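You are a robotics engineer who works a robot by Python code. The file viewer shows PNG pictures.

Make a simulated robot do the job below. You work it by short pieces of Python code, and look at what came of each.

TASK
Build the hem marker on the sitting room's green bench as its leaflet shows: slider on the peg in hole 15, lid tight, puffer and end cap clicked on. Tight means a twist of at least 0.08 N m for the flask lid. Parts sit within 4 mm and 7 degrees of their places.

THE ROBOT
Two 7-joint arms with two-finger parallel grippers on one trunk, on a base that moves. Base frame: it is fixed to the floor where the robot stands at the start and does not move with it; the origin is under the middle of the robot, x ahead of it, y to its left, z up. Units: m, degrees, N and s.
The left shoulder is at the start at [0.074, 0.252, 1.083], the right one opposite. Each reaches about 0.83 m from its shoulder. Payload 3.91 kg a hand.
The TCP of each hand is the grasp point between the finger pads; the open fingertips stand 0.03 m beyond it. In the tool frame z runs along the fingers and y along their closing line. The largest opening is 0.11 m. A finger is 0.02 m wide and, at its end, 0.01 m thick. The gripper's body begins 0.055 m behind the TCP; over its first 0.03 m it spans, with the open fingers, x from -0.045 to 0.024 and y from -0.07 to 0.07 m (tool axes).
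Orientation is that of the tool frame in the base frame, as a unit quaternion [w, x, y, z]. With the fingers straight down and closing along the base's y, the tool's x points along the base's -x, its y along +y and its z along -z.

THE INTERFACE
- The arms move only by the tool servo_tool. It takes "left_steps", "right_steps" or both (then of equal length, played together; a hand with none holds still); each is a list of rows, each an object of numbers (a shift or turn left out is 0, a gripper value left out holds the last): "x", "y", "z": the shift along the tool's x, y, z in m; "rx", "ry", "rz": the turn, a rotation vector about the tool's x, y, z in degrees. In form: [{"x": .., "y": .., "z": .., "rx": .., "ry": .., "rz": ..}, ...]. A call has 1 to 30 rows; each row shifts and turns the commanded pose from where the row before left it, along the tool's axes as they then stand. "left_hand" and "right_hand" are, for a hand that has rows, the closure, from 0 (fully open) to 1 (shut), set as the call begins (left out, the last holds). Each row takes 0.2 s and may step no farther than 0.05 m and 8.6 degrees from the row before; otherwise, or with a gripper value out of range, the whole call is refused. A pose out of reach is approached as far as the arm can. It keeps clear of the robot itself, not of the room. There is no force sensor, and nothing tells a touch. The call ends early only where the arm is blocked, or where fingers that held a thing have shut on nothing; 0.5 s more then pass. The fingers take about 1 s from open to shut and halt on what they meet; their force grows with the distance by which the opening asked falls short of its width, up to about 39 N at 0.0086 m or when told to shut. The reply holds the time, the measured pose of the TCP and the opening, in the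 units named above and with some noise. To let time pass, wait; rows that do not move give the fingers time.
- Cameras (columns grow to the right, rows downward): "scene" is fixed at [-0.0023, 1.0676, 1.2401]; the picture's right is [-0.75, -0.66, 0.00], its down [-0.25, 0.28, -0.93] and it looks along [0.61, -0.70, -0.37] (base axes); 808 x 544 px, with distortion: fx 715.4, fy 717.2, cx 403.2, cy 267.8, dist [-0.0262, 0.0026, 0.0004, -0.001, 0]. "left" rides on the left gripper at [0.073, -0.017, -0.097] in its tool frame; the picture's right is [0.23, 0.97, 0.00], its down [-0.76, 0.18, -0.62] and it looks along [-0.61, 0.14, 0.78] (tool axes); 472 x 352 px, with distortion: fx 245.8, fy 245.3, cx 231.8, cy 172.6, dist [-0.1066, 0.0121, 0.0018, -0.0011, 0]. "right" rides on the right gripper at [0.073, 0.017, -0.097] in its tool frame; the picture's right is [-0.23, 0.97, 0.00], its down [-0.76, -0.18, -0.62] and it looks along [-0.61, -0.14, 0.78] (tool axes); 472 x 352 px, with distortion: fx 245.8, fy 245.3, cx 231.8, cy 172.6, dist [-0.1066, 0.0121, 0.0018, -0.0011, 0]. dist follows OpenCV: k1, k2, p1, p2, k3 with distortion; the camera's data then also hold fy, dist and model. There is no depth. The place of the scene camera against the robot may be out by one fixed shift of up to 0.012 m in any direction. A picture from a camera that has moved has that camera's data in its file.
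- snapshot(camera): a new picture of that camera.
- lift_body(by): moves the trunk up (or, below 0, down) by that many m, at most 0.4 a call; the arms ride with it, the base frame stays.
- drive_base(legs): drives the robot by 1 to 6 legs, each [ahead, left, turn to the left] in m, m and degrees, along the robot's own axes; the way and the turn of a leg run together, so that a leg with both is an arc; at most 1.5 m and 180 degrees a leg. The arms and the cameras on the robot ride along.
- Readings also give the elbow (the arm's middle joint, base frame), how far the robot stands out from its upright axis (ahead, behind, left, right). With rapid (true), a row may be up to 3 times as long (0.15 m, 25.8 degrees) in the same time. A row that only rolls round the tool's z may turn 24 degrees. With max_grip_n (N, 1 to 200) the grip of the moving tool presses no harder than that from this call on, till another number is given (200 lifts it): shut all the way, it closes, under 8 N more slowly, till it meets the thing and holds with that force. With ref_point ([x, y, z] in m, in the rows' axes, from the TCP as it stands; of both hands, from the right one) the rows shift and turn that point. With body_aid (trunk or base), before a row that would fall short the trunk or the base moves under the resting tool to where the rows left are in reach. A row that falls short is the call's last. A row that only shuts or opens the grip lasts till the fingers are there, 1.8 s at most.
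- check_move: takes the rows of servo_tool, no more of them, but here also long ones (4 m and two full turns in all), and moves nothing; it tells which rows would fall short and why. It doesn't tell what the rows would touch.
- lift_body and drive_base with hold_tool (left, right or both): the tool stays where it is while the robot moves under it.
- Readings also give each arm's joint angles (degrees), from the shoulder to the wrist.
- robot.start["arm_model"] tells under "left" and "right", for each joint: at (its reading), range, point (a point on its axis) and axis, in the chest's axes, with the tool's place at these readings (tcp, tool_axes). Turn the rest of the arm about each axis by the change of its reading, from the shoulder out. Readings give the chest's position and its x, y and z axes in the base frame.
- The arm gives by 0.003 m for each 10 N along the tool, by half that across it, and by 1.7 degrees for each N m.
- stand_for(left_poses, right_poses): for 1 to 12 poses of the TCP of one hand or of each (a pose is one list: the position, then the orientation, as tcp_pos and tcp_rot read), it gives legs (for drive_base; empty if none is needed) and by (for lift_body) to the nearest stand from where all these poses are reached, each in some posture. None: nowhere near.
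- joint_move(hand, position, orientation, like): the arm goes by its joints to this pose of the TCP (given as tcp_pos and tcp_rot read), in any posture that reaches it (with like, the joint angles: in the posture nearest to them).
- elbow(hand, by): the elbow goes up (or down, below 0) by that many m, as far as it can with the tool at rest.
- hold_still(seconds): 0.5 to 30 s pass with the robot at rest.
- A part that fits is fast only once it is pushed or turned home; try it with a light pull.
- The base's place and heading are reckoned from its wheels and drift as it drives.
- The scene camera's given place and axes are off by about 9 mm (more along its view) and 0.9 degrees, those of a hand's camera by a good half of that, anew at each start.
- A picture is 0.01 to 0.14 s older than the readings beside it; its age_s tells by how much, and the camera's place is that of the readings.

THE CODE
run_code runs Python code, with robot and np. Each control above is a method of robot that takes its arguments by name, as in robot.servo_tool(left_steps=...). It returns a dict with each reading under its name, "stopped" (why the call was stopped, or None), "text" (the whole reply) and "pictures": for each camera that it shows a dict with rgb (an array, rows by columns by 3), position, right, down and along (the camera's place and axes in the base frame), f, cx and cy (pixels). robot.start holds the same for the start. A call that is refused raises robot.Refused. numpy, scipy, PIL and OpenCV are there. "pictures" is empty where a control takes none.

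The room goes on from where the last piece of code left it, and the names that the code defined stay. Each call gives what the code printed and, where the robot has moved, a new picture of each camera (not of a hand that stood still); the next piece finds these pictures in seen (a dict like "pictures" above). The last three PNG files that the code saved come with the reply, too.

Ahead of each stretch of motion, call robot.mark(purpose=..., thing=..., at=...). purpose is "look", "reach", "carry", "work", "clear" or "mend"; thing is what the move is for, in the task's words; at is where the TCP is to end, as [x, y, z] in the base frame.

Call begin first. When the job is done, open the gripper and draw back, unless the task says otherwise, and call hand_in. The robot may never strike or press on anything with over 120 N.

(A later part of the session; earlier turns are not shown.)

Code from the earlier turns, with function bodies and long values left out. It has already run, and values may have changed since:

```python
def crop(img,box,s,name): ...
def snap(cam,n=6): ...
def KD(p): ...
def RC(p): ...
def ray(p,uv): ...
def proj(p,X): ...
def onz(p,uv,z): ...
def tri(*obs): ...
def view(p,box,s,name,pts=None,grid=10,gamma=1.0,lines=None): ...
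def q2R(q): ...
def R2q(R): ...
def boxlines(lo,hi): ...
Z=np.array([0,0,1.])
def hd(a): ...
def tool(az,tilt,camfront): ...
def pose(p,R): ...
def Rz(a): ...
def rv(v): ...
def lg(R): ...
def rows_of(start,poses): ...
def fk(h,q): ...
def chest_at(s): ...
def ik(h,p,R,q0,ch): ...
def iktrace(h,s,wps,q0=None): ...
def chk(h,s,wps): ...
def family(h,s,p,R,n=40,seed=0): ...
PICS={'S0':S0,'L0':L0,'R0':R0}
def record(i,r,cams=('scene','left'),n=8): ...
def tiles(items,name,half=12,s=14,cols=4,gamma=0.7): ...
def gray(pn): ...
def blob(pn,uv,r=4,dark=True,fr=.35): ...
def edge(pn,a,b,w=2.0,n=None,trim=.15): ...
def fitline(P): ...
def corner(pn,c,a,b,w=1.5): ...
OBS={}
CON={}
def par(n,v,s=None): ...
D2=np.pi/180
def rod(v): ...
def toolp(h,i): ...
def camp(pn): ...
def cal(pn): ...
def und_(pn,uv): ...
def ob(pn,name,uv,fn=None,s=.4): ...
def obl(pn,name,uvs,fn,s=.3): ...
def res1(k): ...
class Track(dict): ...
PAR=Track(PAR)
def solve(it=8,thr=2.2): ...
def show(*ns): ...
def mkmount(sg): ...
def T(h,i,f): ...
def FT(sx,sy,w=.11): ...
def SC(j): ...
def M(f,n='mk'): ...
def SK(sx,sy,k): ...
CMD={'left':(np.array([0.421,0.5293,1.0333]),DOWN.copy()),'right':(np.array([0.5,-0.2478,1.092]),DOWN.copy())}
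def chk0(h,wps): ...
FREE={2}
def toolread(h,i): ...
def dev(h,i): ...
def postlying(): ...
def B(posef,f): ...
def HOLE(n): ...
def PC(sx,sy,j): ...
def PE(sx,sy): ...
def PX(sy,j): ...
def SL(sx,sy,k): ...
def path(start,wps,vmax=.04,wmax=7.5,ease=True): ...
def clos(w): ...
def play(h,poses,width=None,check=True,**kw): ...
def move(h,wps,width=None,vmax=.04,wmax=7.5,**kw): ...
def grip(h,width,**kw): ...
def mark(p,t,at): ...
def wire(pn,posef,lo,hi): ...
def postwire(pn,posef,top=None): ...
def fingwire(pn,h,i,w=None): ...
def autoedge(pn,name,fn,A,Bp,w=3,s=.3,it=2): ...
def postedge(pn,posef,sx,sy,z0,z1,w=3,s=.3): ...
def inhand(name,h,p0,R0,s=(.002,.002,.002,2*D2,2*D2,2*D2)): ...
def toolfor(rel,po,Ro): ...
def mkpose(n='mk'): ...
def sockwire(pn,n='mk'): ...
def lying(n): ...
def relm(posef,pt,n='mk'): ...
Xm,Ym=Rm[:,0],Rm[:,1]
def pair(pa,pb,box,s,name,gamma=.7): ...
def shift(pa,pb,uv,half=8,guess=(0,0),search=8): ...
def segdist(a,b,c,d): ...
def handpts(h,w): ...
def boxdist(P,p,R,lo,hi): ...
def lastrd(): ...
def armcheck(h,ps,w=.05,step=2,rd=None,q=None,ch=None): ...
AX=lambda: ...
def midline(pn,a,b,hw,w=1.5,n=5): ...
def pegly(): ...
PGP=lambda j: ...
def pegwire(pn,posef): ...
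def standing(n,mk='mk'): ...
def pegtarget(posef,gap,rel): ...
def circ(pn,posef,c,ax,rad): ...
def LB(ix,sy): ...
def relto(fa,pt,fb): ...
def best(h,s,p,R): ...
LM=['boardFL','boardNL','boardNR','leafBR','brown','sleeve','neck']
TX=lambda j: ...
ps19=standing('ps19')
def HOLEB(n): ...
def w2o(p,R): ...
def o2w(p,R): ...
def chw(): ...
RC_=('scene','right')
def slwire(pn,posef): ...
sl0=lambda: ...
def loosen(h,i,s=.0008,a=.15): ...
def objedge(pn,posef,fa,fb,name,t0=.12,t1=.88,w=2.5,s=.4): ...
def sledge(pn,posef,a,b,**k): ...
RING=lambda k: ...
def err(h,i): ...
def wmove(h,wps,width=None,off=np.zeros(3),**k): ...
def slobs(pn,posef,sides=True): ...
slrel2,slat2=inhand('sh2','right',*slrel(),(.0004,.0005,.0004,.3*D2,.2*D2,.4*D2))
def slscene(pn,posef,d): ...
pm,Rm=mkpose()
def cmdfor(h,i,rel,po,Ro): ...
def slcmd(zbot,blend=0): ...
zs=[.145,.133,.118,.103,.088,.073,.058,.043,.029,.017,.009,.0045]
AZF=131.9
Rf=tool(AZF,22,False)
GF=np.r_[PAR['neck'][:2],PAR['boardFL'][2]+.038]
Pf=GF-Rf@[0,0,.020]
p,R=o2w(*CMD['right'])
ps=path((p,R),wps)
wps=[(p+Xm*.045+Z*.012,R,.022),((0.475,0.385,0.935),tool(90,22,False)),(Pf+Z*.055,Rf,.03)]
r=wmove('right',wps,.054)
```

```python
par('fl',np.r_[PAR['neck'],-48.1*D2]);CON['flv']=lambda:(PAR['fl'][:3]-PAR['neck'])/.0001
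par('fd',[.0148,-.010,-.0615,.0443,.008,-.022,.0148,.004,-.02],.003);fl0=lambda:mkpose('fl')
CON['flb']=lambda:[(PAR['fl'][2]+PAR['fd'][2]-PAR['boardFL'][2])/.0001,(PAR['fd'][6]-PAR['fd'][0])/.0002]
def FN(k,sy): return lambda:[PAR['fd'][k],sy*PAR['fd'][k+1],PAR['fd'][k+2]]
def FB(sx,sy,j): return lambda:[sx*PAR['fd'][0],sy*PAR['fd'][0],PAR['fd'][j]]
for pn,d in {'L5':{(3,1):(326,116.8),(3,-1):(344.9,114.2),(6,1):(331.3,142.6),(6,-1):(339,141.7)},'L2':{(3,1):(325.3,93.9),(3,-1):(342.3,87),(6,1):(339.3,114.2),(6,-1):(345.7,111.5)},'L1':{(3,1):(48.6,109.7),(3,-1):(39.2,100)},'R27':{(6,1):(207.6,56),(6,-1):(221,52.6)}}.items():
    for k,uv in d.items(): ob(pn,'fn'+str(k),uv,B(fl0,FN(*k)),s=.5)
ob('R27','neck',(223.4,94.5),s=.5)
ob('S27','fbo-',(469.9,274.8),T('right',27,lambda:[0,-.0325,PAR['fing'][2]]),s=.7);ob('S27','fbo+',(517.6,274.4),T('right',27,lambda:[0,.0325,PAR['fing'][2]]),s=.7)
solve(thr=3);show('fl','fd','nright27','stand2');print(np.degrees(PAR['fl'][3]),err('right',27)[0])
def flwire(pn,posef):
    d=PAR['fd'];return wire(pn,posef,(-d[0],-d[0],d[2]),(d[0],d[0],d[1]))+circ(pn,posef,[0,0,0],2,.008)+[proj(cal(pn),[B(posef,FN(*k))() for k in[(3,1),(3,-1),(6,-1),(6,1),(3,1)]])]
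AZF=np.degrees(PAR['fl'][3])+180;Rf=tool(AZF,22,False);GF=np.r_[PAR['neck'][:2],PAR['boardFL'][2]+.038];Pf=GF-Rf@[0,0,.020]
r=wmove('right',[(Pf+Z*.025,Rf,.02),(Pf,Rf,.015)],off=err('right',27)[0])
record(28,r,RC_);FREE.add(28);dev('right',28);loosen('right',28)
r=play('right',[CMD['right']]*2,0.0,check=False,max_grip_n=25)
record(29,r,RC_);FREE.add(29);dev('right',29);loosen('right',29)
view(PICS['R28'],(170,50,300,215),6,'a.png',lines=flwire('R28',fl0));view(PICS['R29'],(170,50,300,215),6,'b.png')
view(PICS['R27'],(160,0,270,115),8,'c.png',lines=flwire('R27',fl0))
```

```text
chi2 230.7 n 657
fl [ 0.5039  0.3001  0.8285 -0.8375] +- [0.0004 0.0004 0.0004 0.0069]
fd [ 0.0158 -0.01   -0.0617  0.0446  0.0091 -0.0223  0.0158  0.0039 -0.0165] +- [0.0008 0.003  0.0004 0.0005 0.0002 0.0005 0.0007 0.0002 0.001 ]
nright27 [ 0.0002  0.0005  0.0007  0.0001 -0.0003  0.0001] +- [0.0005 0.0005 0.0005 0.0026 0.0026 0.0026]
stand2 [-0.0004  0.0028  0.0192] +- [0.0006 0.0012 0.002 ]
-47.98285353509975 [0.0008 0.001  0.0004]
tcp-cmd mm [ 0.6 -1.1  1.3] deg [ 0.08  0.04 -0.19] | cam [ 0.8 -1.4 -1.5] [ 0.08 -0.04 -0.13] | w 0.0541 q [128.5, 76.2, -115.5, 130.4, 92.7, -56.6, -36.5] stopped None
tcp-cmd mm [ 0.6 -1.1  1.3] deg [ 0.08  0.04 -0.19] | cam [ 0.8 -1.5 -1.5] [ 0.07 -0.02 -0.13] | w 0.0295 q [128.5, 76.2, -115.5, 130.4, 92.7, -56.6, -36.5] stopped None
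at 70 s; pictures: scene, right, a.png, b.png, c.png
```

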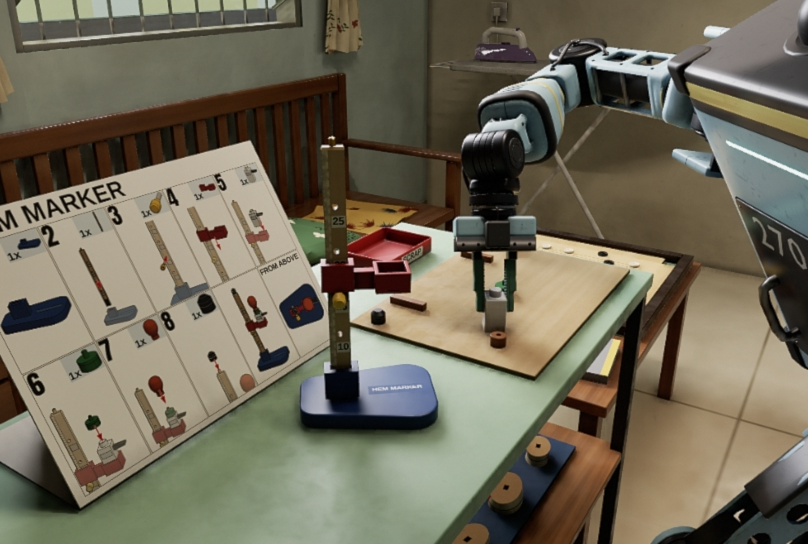

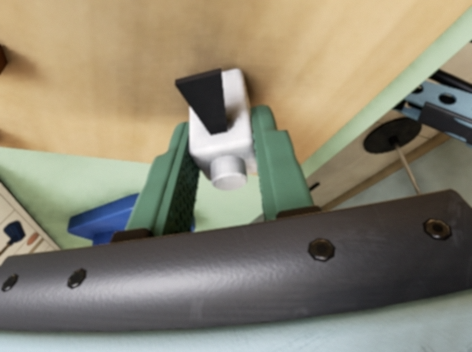

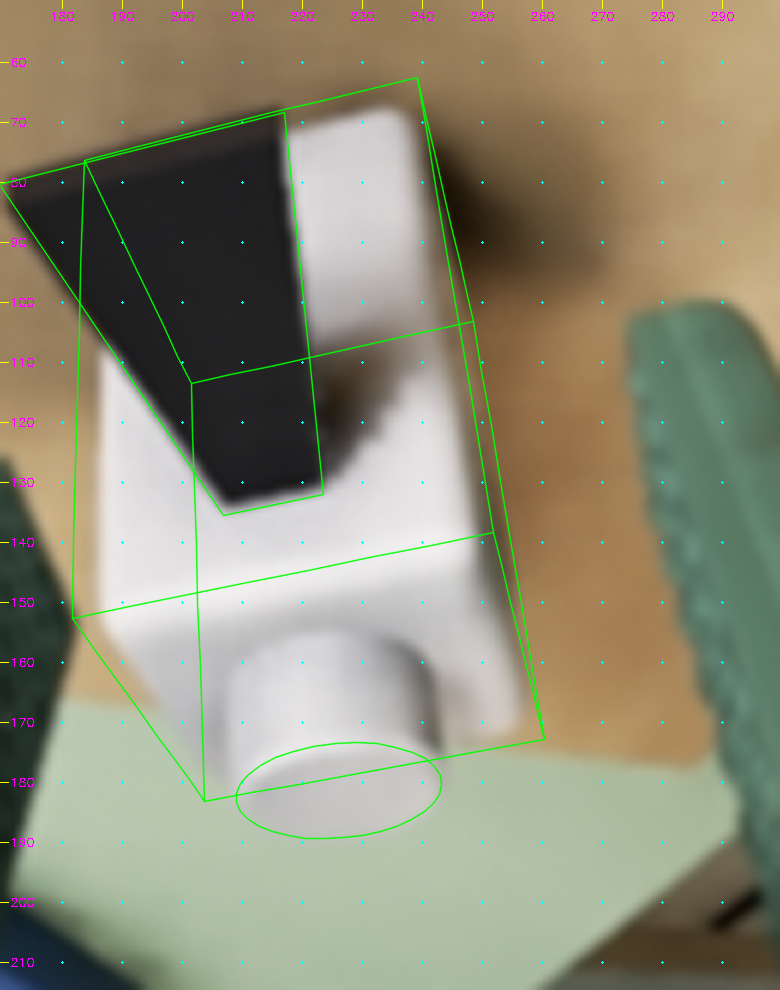

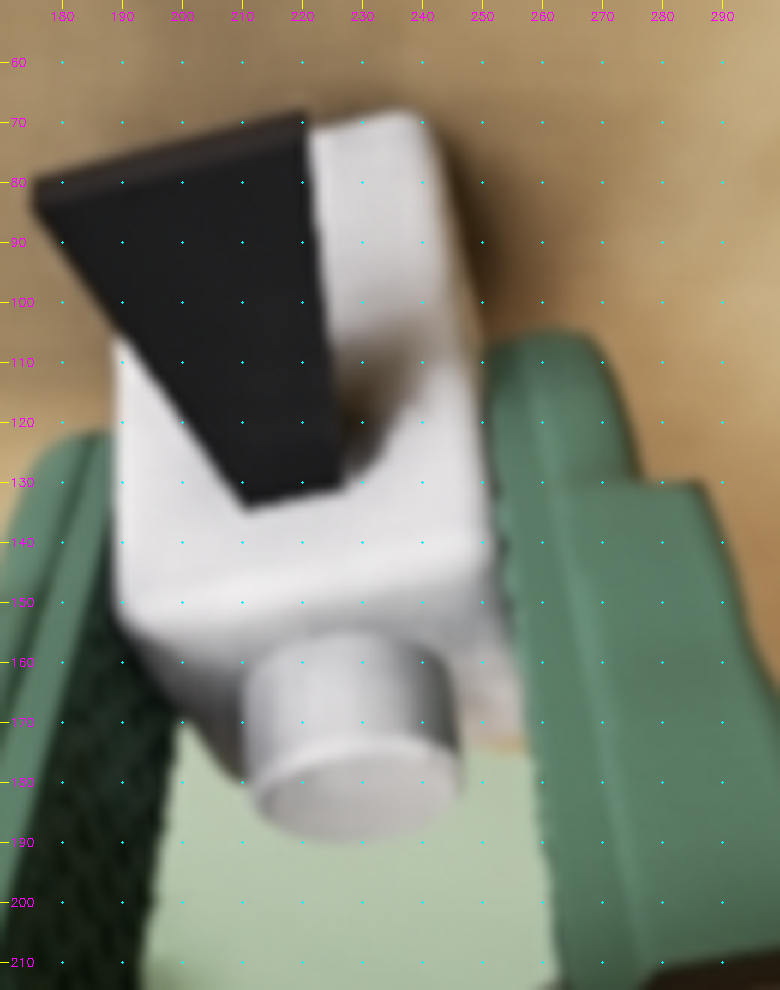

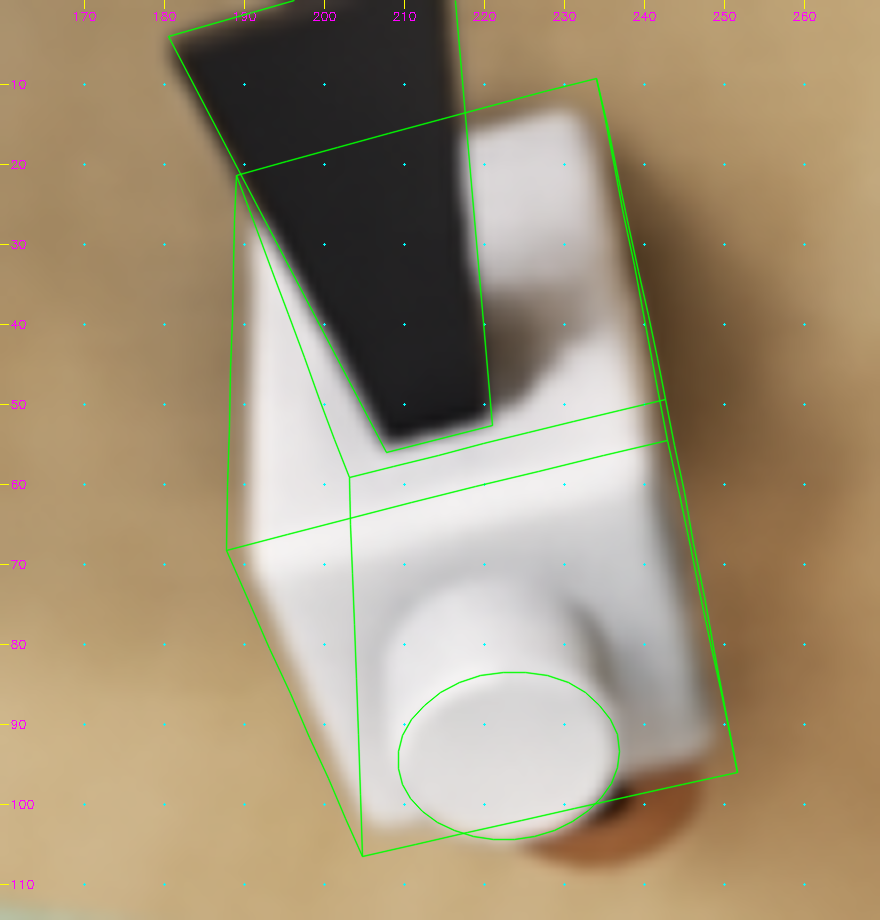

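```python
CON['flw']=lambda:(PAR['fd'][0]-.0149)/.0001
def freepose(n,p0,R0,s=(.002,.002,.002,1*D2,1*D2,1.5*D2)):
    par(n,np.zeros(6),s);p0=np.array(p0).copy();R0=R0.copy()
    return lambda:(p0+R0@PAR[n][:3],R0@rod(PAR[n][3:]))
ob('R28','neck',(226,181.6),s=.6);ob('R28','fn1',(207,135),B(fl0,FN(6,1)),s=.6);ob('R28','fn2',(223.3,131.6),B(fl0,FN(6,-1)),s=.6);ob('R28','fn3',(216.5,67.8),B(fl0,FN(3,-1)),s=.8)
solve(thr=3)
p,R=toolp('right',28);a,b=fl0();p0=R.T@(a-p);p0[1]=0
flrel,flat=inhand('fh','right',p0,R.T@b,(.0005,.0003,.0005,.3*D2,.2*D2,.4*D2))
def flobs(pn,posef):
    ob(pn,'neck',(229.2,181.7),B(posef,lambda:[0,0,0]),s=.6);ob(pn,'fn1',(210.4,135.2),B(posef,FN(6,1)),s=.6);ob(pn,'fn2',(227.2,131.7),B(posef,FN(6,-1)),s=.6);ob(pn,'fn3',(221.3,67.6),B(posef,FN(3,-1)),s=.8)
flobs('R29',flat(29))
sl27=freepose('sl27',*slat2(25)())
def slscene_auto(pn,posef):
    return np.vstack([sledge(pn,posef,a,b,w=1.5,s=.25,**k) for a,b,k in [((-1,-1,'o'),(-1,-1,'b'),{}),((1,-1,'co'),(1,-1,'cb'),{}),((-1,-1,'cb'),(1,-1,'cb'),{}),((-1,-1,'b'),(1,-1,'b'),dict(t0=.04,t1=.13)),((1,-1,'b'),(-1,-1,'b'),dict(t0=.04,t1=.13))]])
slscene('S27',sl27,{(-1,-1,'o'):(320.6,266.5),(-1,-1,'b'):(321.3,292.3),(1,-1,'b'):(353.9,291),(-1,-1,'cb'):(375.5,293.7),(1,-1,'cb'):(410.3,291.9),(1,-1,'co'):(410.4,273.4),(-1,-1,'co'):(374.6,275),(-1,1,'co'):(371.9,260.5),(1,1,'co'):(405.8,259.4)})
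solve(thr=3)
E=np.vstack([sledge('R26',sl27,(1,1,'cb'),(1,1,'co'),t0=.1,t1=.45,w=3),sledge('R26',sl27,(1,-1,'cb'),(1,-1,'co'),w=3),sledge('R26',sl27,(-1,1,'co'),(-1,-1,'co'),t0=.05,t1=.3,w=3),sledge('R26',sl27,(1,1,'b'),(1,1,'o'),t0=.45,w=3),sledge('R26',sl27,(1,-1,'b'),(1,-1,'o'),t0=.5,w=3)])
for k,uv in {(1,1,'b'):(213.4,47),(1,1,'o'):(214.6,67.7)}.items():
    s_=shift('R25','R26',uv,7,search=4);ob('R26','sk'+str(k),(uv[0]+s_[0],uv[1]+s_[1]),M(SK(*k)),s=.4)
solve(thr=3);show('sl27','fh');print(relm(sl27,np.array([PAR['sd'][5],0,PAR['sd'][8]])))
view(PICS['R26'],(160,30,300,235),6,'a.png',lines=slwire('R26',sl27),pts=E,gamma=.6)
cp,Rc=sl27();rim=cp+Rc@[PAR['sd'][5],0,PAR['sd'][8]]
tg=toolfor(flrel(),rim+Rc[:,2]*(.007-PAR['fd'][2]),Rc)
p,R=o2w(*CMD['right'])
wps=[(p+Z*.05,R,.022),((0.485,0.385,0.97),tool(90,22,False)),(tg[0]+Xm*.03+Z*.025,tool(52,22,False)),(tg[0]+Z*.01,tg[1],.025),(tg[0],tg[1],.01)]
ps=path((p,R),wps);armcheck('right',ps+[(tg[0]-Z*.027,tg[1])],.03,3,ch=chw());print(len(ps),chk0('right',[w2o(*x) for x in ps]))
```

```text
chi2 232.9 n 666
  big ('R19', 'tx0') [ 1.  -2.8]
chi2 240.6 n 692
  big ('R19', 'tx0') [ 1.  -2.8]
chi2 295.9 n 706
  big ('R19', 'tx0') [ 1.1 -2.8]
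  big ('R26', "sle(-1, 1, 'co')(-1, -1, 'co')") (np.float64(7.2), np.float64(-1.05))
sl27 [ 0.0003 -0.001  -0.      0.0156  0.0199  0.0161] +- [0.0003 0.0005 0.0004 0.0085 0.0046 0.0042]
fh [-0.0002  0.     -0.0001 -0.0001 -0.0001  0.0016] +- [0.0003 0.0002 0.0004 0.0051 0.0035 0.0052]
(array([ 59.91,   0.12, 121.17]), array([1.11, 0.94, 0.46]))
0 [0.508 0.293 0.834] [ 130   76 -115  131   94  -58  -36] 0.0 elb [ 0.58 -0.06  1.09] fore-post 0.332 hand-post 0.225 low 0.802
3 [0.507 0.296 0.888] [ 136   77 -110  133  101  -65  -33] 0.0 elb [ 0.58 -0.06  1.1 ] fore-post 0.330 hand-post 0.223 low 0.856
6 [0.497 0.336 0.935] [ 141   71 -107  135   98  -65   -3] 0.0 elb [ 0.59 -0.03  1.12] fore-post 0.304 hand-post 0.196 low 0.903
9 [0.484 0.39  0.973] [ 146   58 -104  133   93  -68   33] 0.0 elb [0.6  0.03 1.16] fore-post 0.267 hand-post 0.151 low 0.942
12 [0.471 0.448 1.007] [ 150   43 -103  125   93  -73   61] 0.0 elb [0.59 0.11 1.2 ] fore-post 0.233 hand-post 0.103 low 0.976
15 [0.466 0.504 1.022] [ 151   30 -104  113   93  -77   77] 0.0 elb [0.57 0.18 1.23] fore-post 0.204 hand-post 0.061 low 0.990
18 [0.484 0.521 0.998] [ 148   28 -106  110   89  -75   78] 0.0 elb [0.57 0.19 1.22] fore-post 0.172 hand-post 0.038 low 0.966
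19 [0.484 0.521 0.971] [ 146   28 -108  111   85  -73   81] 0.0 elb [0.57 0.2  1.2 ] fore-post 0.159 hand-post 0.038 low 0.939
19 every row is in reach
at 70 s; pictures: scene, a.png
```

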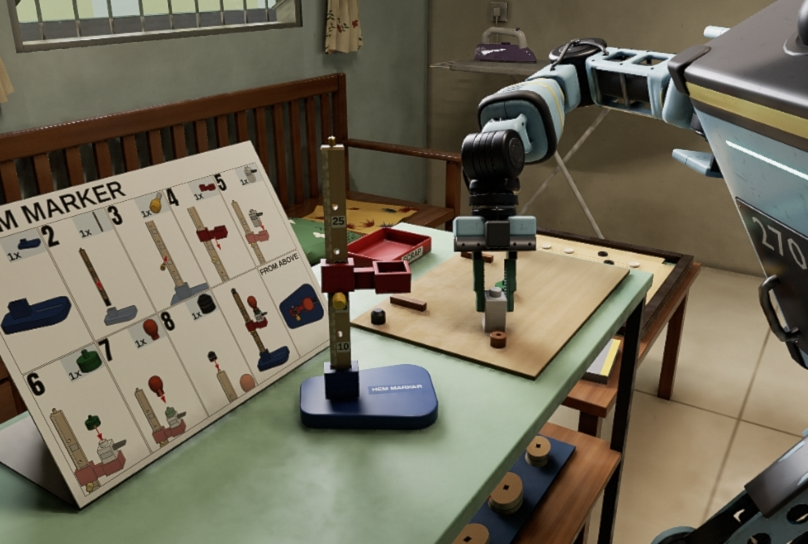

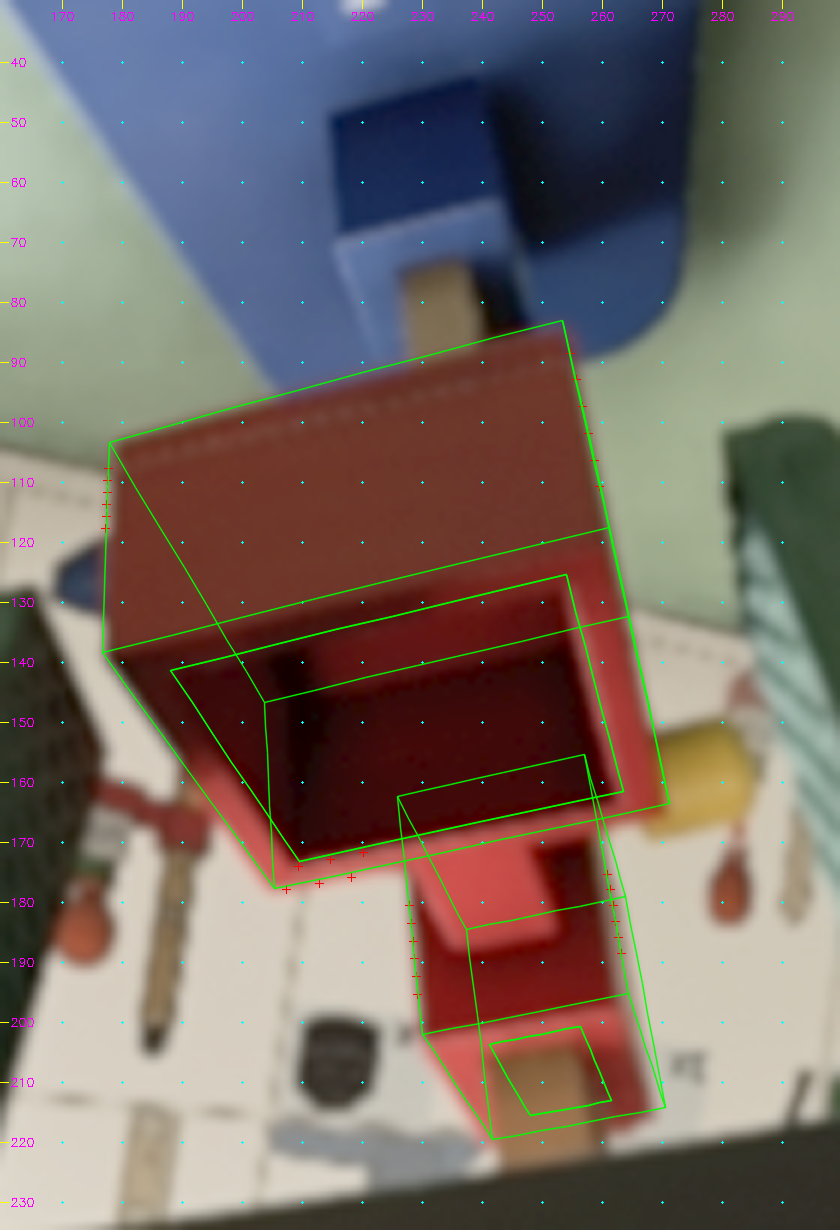

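```python
del OBS[('R26', "sle(-1, 1, 'co')(-1, -1, 'co')")];del OBS[('R19','tx0')]
ob('R26','c1',(178.3,102.8),B(sl27,SL(1,1,'cb')),s=.6);ob('R26','c2',(255,84.8),B(sl27,SL(1,-1,'cb')),s=.6);ob('R26','c3',(204,177.3),B(sl27,SL(-1,1,'co')),s=.6);ob('R26','c4',(270.6,165),B(sl27,SL(-1,-1,'co')),s=.6)
solve(thr=3);print(relm(sl27,np.array([PAR['sd'][5],0,PAR['sd'][8]])))
cp,Rc=sl27();rim=cp+Rc@[PAR['sd'][5],0,PAR['sd'][8]]
tg=toolfor(flrel(),rim+Rc[:,2]*(.007-PAR['fd'][2]),Rc)
wps=[(p+Z*.05,R,.022),((0.485,0.385,0.97),tool(90,22,False)),(tg[0]+Xm*.03+Z*.025,tool(52,22,False)),(tg[0]+Z*.01,tg[1],.025),(tg[0],tg[1],.01)]
mark('carry','flask',w2o(tg[0]-Z*.027,tg[1])[0])
r=wmove('right',wps,off=err('right',25)[0])
record(30,r,RC_);FREE.add(30);dev('right',30);loosen('right',30)
print('inhand',shift('R29','R30',(218,130),12),'slider',shift('S27','S30',(378,285),10))
view(PICS['R30'],(160,0,290,200),6,'a.png',lines=slwire('R30',sl27),gamma=.6)
view(PICS['S30'],(345,190,450,305),10,'b.png',lines=flwire('S30',flat(30)),gamma=.6)
```

```text
chi2 252.5 n 710
(array([ 59.87,   0.06, 121.2 ]), array([0.15, 0.89, 0.45]))
tcp-cmd mm [ 0.9 -1.  -0.2] deg [ 0.08 -0.25  0.27] | cam [ 1.5 -1.5 -2. ] [-0.01 -0.15  0.24] | w 0.0295 q [147.1, 29.1, -105.3, 110.3, 87.9, -75.3, 78.2] stopped None
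inhand (-1.0, 1.4, 0.942) slider (0.0, 0.0, 1.0)
at 74 s; pictures: scene, right, a.png, b.png
```

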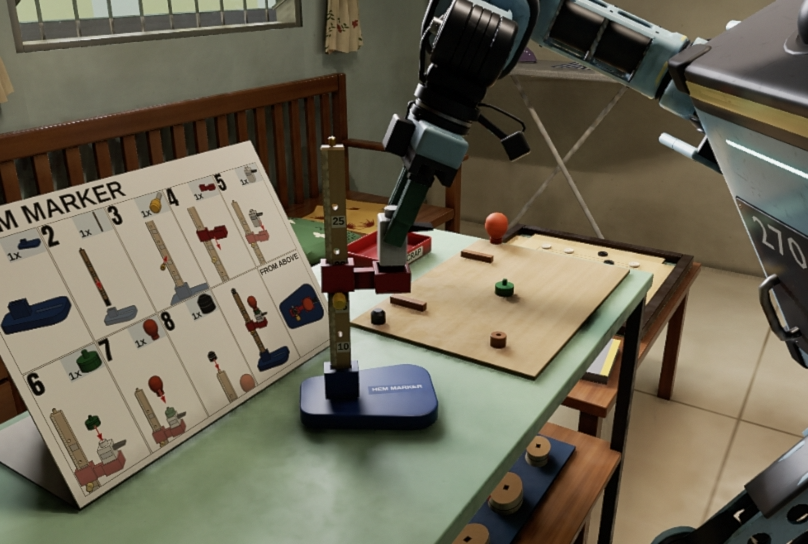

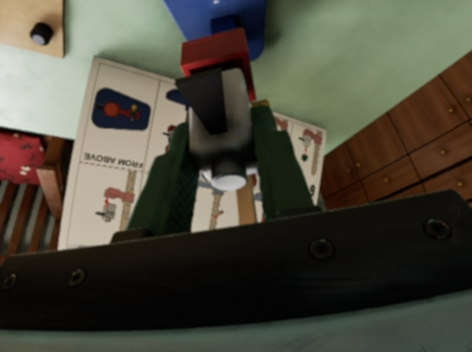

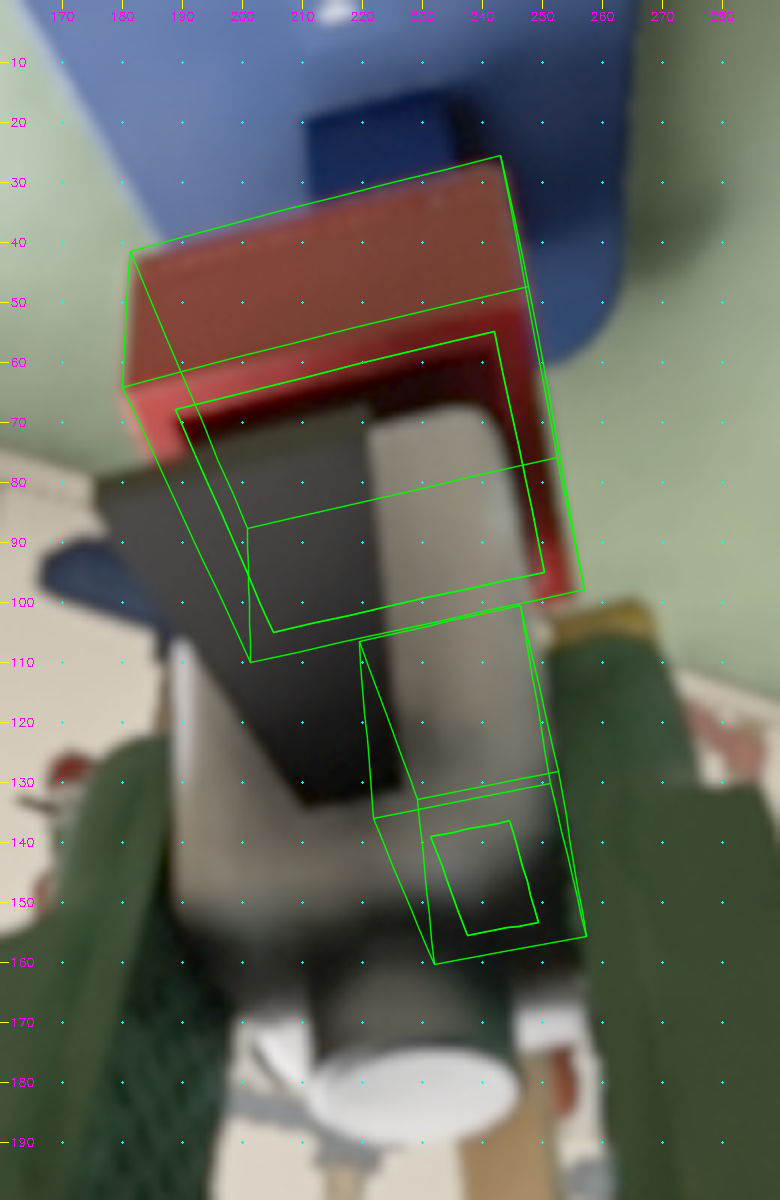

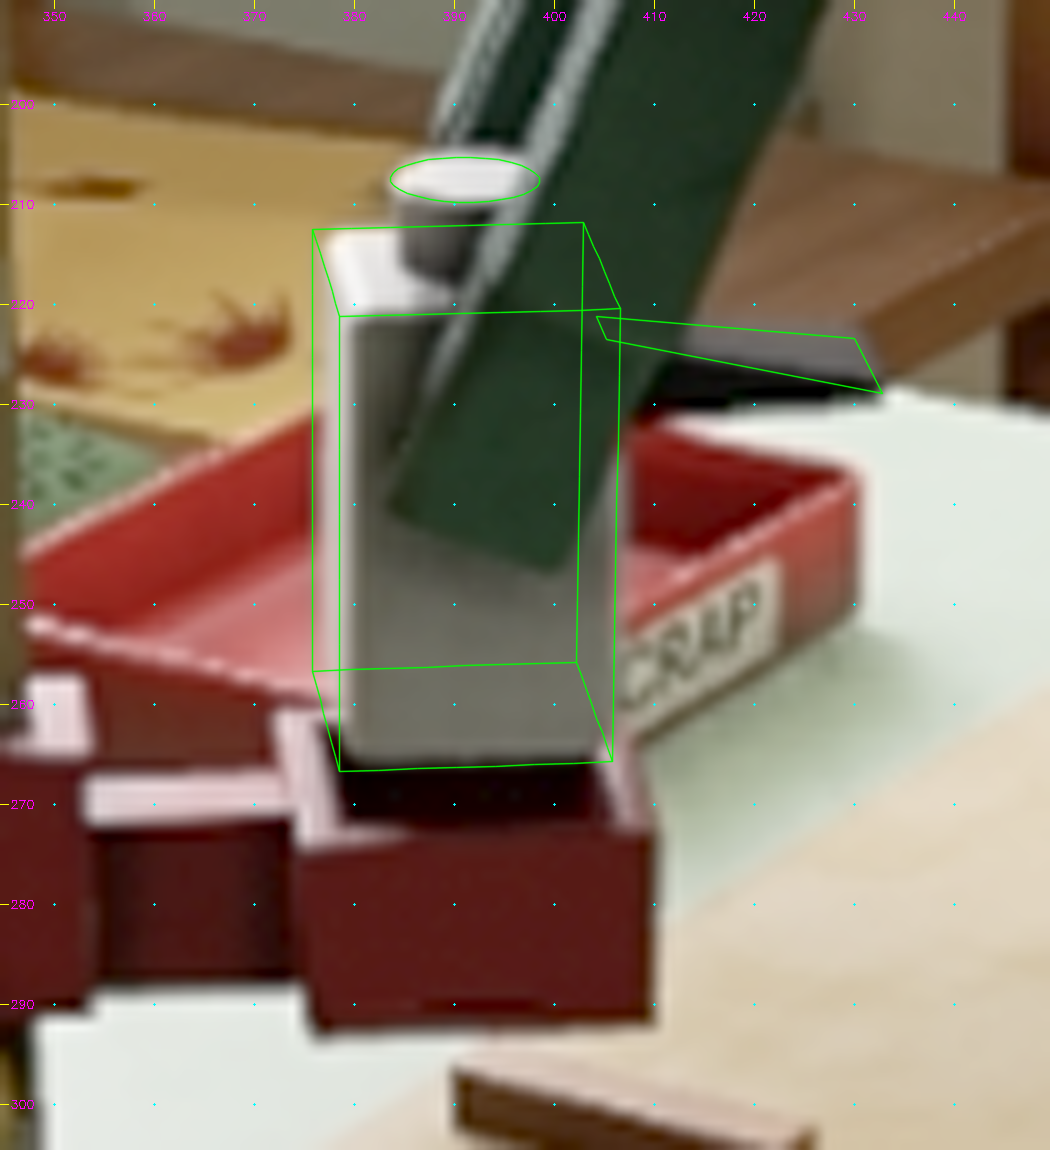

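```python
flobs('R30',flat(30))
ob('R30','c1',(181.3,42.8),B(sl27,SL(1,1,'cb')),s=.5);ob('R30','c2',(243.2,27),B(sl27,SL(1,-1,'cb')),s=.6);ob('R30','c3',(179.6,65.7),B(sl27,SL(1,1,'co')),s=.5);ob('R30','c4',(256,99.7),B(sl27,SL(-1,-1,'co')),s=.5);ob('R30','c5',(188.4,69.3),B(sl27,SL(1,1,'ci')),s=.5)
ob('R30','sk',(210.3,19.3),M(SK(1,1,'b')),s=.5)
ob('S30','neck',(391.2,207.1),B(flat(30),lambda:[0,0,0]),s=.3)
ob('S30','fb',(392.5,265.6),B(flat(30),lambda:[0,-PAR['fd'][0]+.0005,PAR['fd'][2]+.0003]),s=.3)
solve(thr=3)
RIM=np.array([PAR['sd'][5],0,PAR['sd'][8]])
t,Rr=relto(flat(30),[0,0,PAR['fd'][2]],sl27);print((t-RIM)*1000,np.degrees(lg(Rr)))
cp,Rc=sl27();rim=cp+Rc@RIM
def flcmd(z): return cmdfor('right',30,flrel(),rim+Rc[:,2]*(z-PAR['fd'][2]),Rc)
r=play('right',[flcmd(z) for z in(.004,.0015,-.0005,-.0025,-.005)])
record(31,r,RC_);dev('right',31);loosen('right',31)
print('inhand',shift('R30','R31',(228,182),12),'slider',shift('S27','S31',(378,288),6),shift('S27','S31',(408,288),6),'base',shift('S27','S31',(397,389),10),'top',shift('S27','S31',(331,146),8))
view(PICS['S31'],(345,190,450,305),10,'b.png',lines=flwire('S31',flat(31)),gamma=.6)
```

```text
chi2 261.3 n 734
[0.2909 0.5983 6.4943] [0.3631 0.1223 0.1483]
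tcp-cmd mm [-0.  -1.   0.1] deg [-0.08  0.18  0.01] | cam [-1.  -1.4 -1.6] [-0.15  0.18 -0.08] | w 0.0295 q [145.8, 29.1, -105.7, 110.4, 86.9, -74.6, 79.2] stopped None
inhand (0.0, -0.1, 0.965) slider (0.1, 0.2, 0.995) (0.2, 0.3, 0.997) base (0.0, 0.0, 0.994) top (0.2, 0.2, 0.98)
at 76 s; pictures: scene, right, b.png
```

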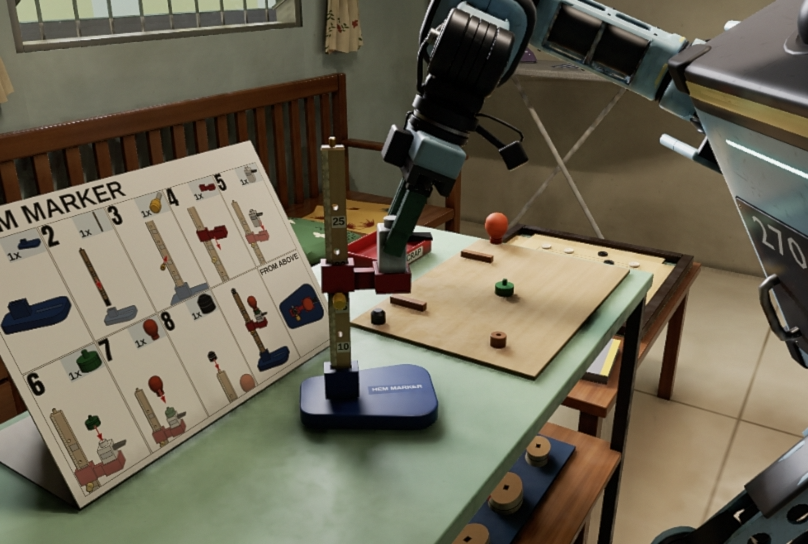

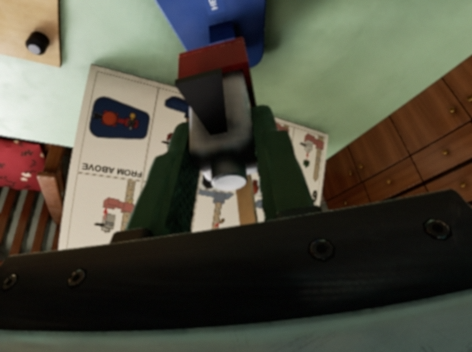

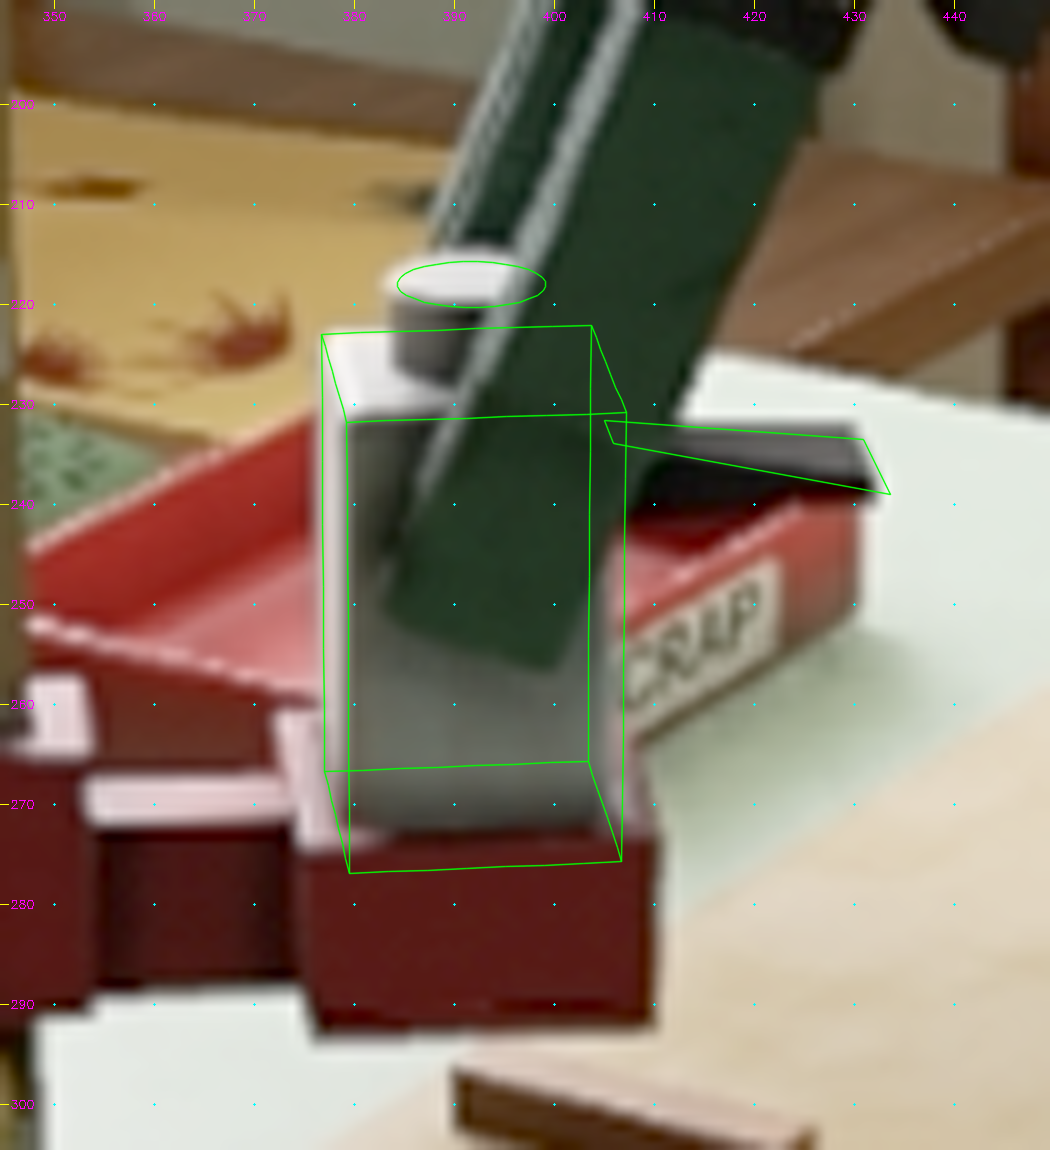

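```python
cpt=B(sl0,SL(1,-1,'ci'))();o,d=ray(cal('L5'),(77,57.8));print([ (z,proj(cal('L5'),B(sl0,SL(1,1,'ci'))()-Z*z)) for z in(.018,.02,.022)])
r=play('right',[flcmd(z) for z in(-.009,-.014,-.018,-.0212)])
record(32,r,RC_);dev('right',32);loosen('right',32)
print('inhand',shift('R30','R32',(228,182),12),'slider',shift('S27','S32',(378,288),6),shift('S27','S32',(408,288),6),'base',shift('S27','S32',(397,389),10),'top',shift('S27','S32',(331,146),8),'neck',shift('S30','S32',(389,210),6,(0,23)))
print([ (z,proj(cal('S30'),rim+Rc[:,2]*(z-PAR['fd'][2]))) for z in(.0065,-.019,-.02,-.021)])
view(PICS['S32'],(345,200,450,305),10,'b.png',lines=flwire('S32',flat(32)),gamma=.6)
```

```text
[(0.018, array([[54.0632, 37.546 ]])), (0.02, array([[55.1663, 36.9337]])), (0.022, array([[56.2575, 36.3294]]))]
tcp-cmd mm [ 0.3 -0.6  1.8] deg [ 0.09  0.13 -0.09] | cam [ 0.1 -1.6 -0.6] [ 0.    0.22 -0.06] | w 0.0295 q [144.3, 29.3, -106.5, 111.2, 84.7, -73.6, 80.3] stopped None
inhand (-0.7, 0.1, 0.969) slider (0.4, 0.2, 0.994) (0.5, 0.4, 0.996) base (0.0, 0.0, 0.992) top (1.0, -0.2, 0.975) neck (-0.3, 23.6, 0.973)
[(0.0065, array([[391.0467, 207.4876]])), (-0.019, array([[390.9632, 230.1054]])), (-0.02, array([[390.9599, 230.9812]])), (-0.021, array([[390.9567, 231.8562]]))]
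at 77 s; pictures: scene, right, b.png
```

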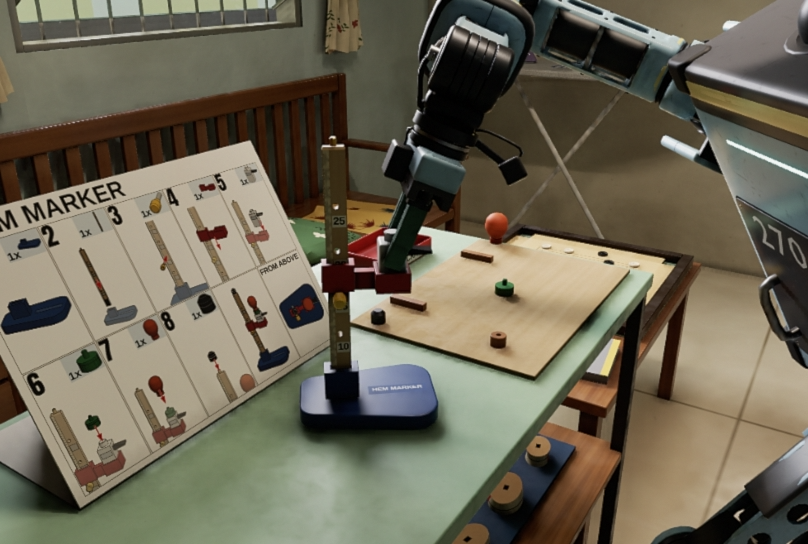

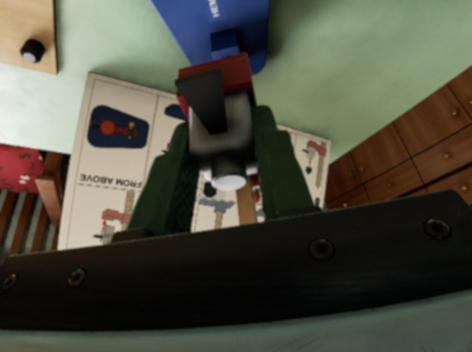

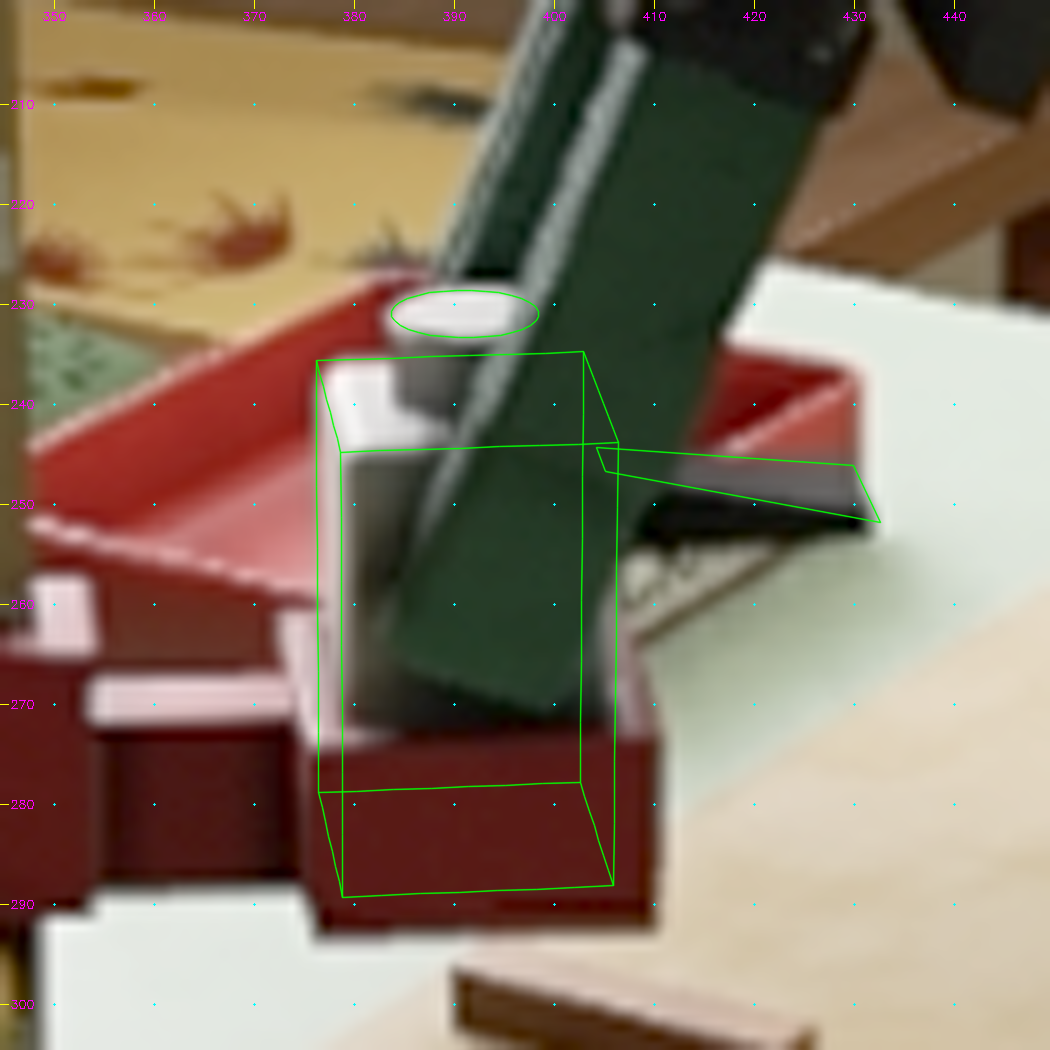

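```python
NECK=flat(32)()[0];print(NECK);AZM=np.degrees(PAR['mk'][3])-180
def lidgp(t,hc=.0025):
    # point of the lid's bottom centre in tool frame: lowest finger corner hc above lid bottom, axis through pad near tip
    R=tool(0,t,False);low=np.array([.0095,0,.03]);ax=np.array([.0045,0,.03]);dz=(R@(ax-low))[2]+hc;return ax+R.T@(-Z*dz)
for t in (15,20,25,30,35):
    out=[]
    for w in(.029,.041):
        HP=handpts('right',w);o=[]
        for a in range(-120,121,15):
            R=tool(AZM+a,t,False);p=NECK-Z*.009-R@lidgp(t);o.append(round(1000*boxdist(p+HP@R.T,pm,Rm,(-.012,-.005,0),(.012,.005,.266))))
        print(t,w,o)
t=25
for a0,a1 in[(100,-100)]:
    ps=[(NECK-Z*.009-tool(AZM+a,t,False)@lidgp(t),tool(AZM+a,t,False)) for a in np.r_[np.linspace(0,a0,6),np.linspace(a0,a1,21)]]
    armcheck('right',ps,.029,2,ch=chw());print(chk0('right',[w2o(*x) for x in ps]))
```

```text
[0.4913 0.5266 0.9768]
15 0.029 [0, 0, 0, 2, 15, 15, 15, 20, 23, 20, 15, 15, 15, 3, 0, 0, 0]
15 0.041 [0, 0, 0, 2, 15, 15, 15, 20, 23, 20, 15, 15, 15, 3, 0, 0, 0]
20 0.029 [0, 0, 0, 10, 20, 20, 23, 28, 31, 28, 23, 20, 20, 11, 0, 0, 0]
20 0.041 [0, 0, 0, 10, 15, 18, 23, 28, 31, 28, 23, 19, 15, 11, 0, 0, 0]
25 0.029 [0, 0, 5, 18, 21, 22, 26, 32, 36, 32, 27, 22, 21, 18, 5, 0, 0]
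25 0.041 [0, 0, 5, 14, 15, 19, 26, 32, 38, 33, 26, 19, 15, 15, 5, 0, 0]
30 0.029 [0, 0, 12, 21, 21, 22, 27, 33, 37, 33, 27, 22, 21, 21, 13, 0, 0]
30 0.041 [0, 0, 12, 16, 16, 19, 27, 33, 39, 33, 27, 20, 16, 16, 13, 0, 0]
35 0.029 [0, 3, 19, 22, 21, 23, 28, 33, 38, 34, 28, 23, 21, 22, 19, 4, 0]
35 0.041 [0, 3, 13, 16, 16, 20, 27, 34, 39, 34, 28, 20, 16, 16, 13, 4, 0]
0 [0.486 0.52  1.001] [ 147   29 -105  111   86  -75   80] 0.0 elb [0.57 0.19 1.21] fore-post 0.177 hand-post 0.036 low 0.970
2 [0.491 0.518 1.001] [ 142   38 -100  110   94  -66   31] 0.0 elb [0.6  0.15 1.18] fore-post 0.170 hand-post 0.023 low 0.970
4 [0.497 0.52  1.001] [133  39 -91  99 110 -72 -23] 0.0 elb [0.6  0.15 1.14] fore-post 0.150 hand-post 0.014 low 0.970
6 [0.499 0.522 1.001] [130  35 -88  91 116 -80 -46] 0.0 elb [0.6  0.18 1.13] fore-post 0.137 hand-post 0.000 low 0.970
8 [0.497 0.52  1.001] [133  39 -91  99 109 -72 -23] 0.0 elb [0.6  0.16 1.14] fore-post 0.150 hand-post 0.014 low 0.970
10 [0.494 0.518 1.001] [136  40 -94 106 101 -67   4] 0.0 elb [0.6  0.15 1.15] fore-post 0.161 hand-post 0.021 low 0.970
12 [0.491 0.518 1.001] [139  39 -97 110  92 -68  31] 0.0 elb [0.6  0.15 1.17] fore-post 0.170 hand-post 0.023 low 0.970
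14 [0.488 0.519 1.001] [142  35 -99 112  86 -72  57] 0.0 elb [0.59 0.17 1.18] fore-post 0.175 hand-post 0.031 low 0.970
16 [0.486 0.52  1.001] [ 144   30 -101  111   84  -78   80] 0.0 elb [0.58 0.19 1.2 ] fore-post 0.177 hand-post 0.036 low 0.970
18 [0.484 0.523 1.001] [ 145   25 -103  108   85  -85  100] 0.0 elb [0.56 0.22 1.21] fore-post 0.175 hand-post 0.031 low 0.970
20 [0.483 0.525 1.001] [ 145   19 -104  102   89  -92  117] 0.0 elb [0.55 0.24 1.21] fore-post 0.170 hand-post 0.023 low 0.970
22 [0.483 0.528 1.001] [ 145   14 -105   94   95  -97  132] 0.0 elb [0.53 0.27 1.21] fore-post 0.160 hand-post 0.021 low 0.970
24 [0.484 0.531 1.001] [ 144   11 -106   85  101 -102  147] 0.0 elb [0.52 0.29 1.21] fore-post 0.146 hand-post 0.013 low 0.970
26 [0.486 0.533 1.001] [ 143    8 -107   77  107 -106  161] 0.0 elb [0.51 0.3  1.2 ] fore-post 0.131 hand-post 0.000 low 0.970
every row is in reach
at 77 s; pictures: scene
```

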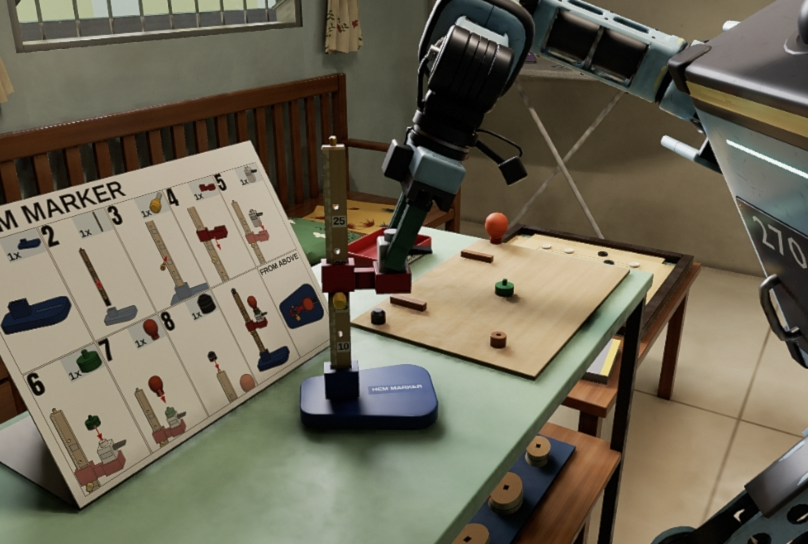

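```python
p,R=o2w(*CMD['right'])
mark('clear','flask',w2o(p+Xm*.03+Z*.04,R)[0])
r=play('right',[flcmd(-.0202)],check=False)
r=grip('right',.052)
record(33,r,RC_);FREE.add(33);dev('right',33);loosen('right',33)
TL=30;AZL=AZM+80;Rl=tool(AZL,TL,False);LIDB=np.r_[PAR['lidtop'][:2],PAR['boardFL'][2]];Pl=LIDB-Rl@lidgp(TL)
p,R=o2w(*CMD['right'])
wps=[(p+Xm*.03+Z*.04,R,.022),((0.485,0.375,0.97),tool(90,26,False)),(Pl+Z*.045,Rl,.035)]
ps=path((p,R),wps);armcheck('right',ps+[(Pl,Rl)],.052,3,ch=chw())
mark('reach','flask lid',w2o(Pl,Rl)[0])
r=wmove('right',wps,off=err('right',28)[0])
record(34,r,RC_);FREE.add(34);dev('right',34);loosen('right',34)
par('ld',[.0145,.0155,.0035,.0245],.002);par('l0',LIDB[:2]);ld0=lambda:(np.r_[PAR['l0'],PAR['boardFL'][2]],np.eye(3))
CON['lidv']=lambda:(ld0()[0]+Z*PAR['ld'][3]-PAR['lidtop'])/.0002
def lidwire(pn,posef):
    d=PAR['ld'];return sum([circ(pn,posef,[0,0,z],2,rr) for z,rr in[(0,d[0]),(d[1],d[0]),(d[1],d[2]),(d[3],d[2])]],[])
view(PICS['R34'],(170,20,290,140),8,'a.png',lines=lidwire('R34',ld0),gamma=.7)
view(PICS['S34'],(310,210,450,320),9,'b.png',lines=flwire('S34',flat(32)),gamma=.7)
view(PICS['R33'],(165,20,290,215),6,'c.png',lines=flwire('R33',flat(32)),gamma=.6)
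```

```text
tcp-cmd mm [ 0.9 -0.1  1. ] deg [0.07 0.12 0.02] | cam [ 1.3 -0.7 -1. ] [-0.02  0.31 -0.02] | w 0.0523 q [144.3, 29.3, -106.4, 111.0, 84.9, -73.6, 80.2] stopped None
0 [0.48  0.518 0.983] [ 145   29 -106  112   86  -75   81] 0.0 elb [0.58 0.19 1.2 ] fore-post 0.168 hand-post 0.042 low 0.951
3 [0.466 0.489 1.01 ] [ 149   32 -103  118   89  -77   81] 0.0 elb [0.58 0.17 1.22] fore-post 0.209 hand-post 0.073 low 0.979
6 [0.473 0.437 0.995] [ 148   46 -104  129   87  -71   62] 0.0 elb [0.6  0.1  1.19] fore-post 0.242 hand-post 0.115 low 0.963
9 [0.485 0.374 0.97 ] [ 145   64 -105  137   90  -64   30] 0.0 elb [0.6  0.   1.15] fore-post 0.291 hand-post 0.163 low 0.938
12 [0.505 0.31  0.936] [ 142   81 -108  139   95  -62   -2] 0.0 elb [ 0.57 -0.08  1.11] fore-post 0.348 hand-post 0.219 low 0.905
15 [0.536 0.24  0.89 ] [ 138   95 -112  134  102  -64  -38] 0.0 elb [ 0.52 -0.14  1.07] fore-post 0.415 hand-post 0.284 low 0.859
18 [0.566 0.178 0.845] [ 135  102 -116  125  108  -67  -66] 0.0 elb [ 0.49 -0.17  1.06] fore-post 0.477 hand-post 0.344 low 0.814
19 [0.566 0.178 0.8  ] [ 132   99 -122  122  106  -59  -69] 0.0 elb [ 0.5  -0.16  1.06] fore-post 0.477 hand-post 0.346 low 0.769
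tcp-cmd mm [0.4 1.6 0.9] deg [-0.04  0.05  0.19] | cam [ 1.8  1.2 -0.6] [-0.06 -0.01  0.1 ] | w 0.0523 q [134.5, 101.5, -115.9, 124.6, 108.0, -66.8, -65.8] stopped None
at 82 s; pictures: scene, right, a.png, b.png, c.png
```

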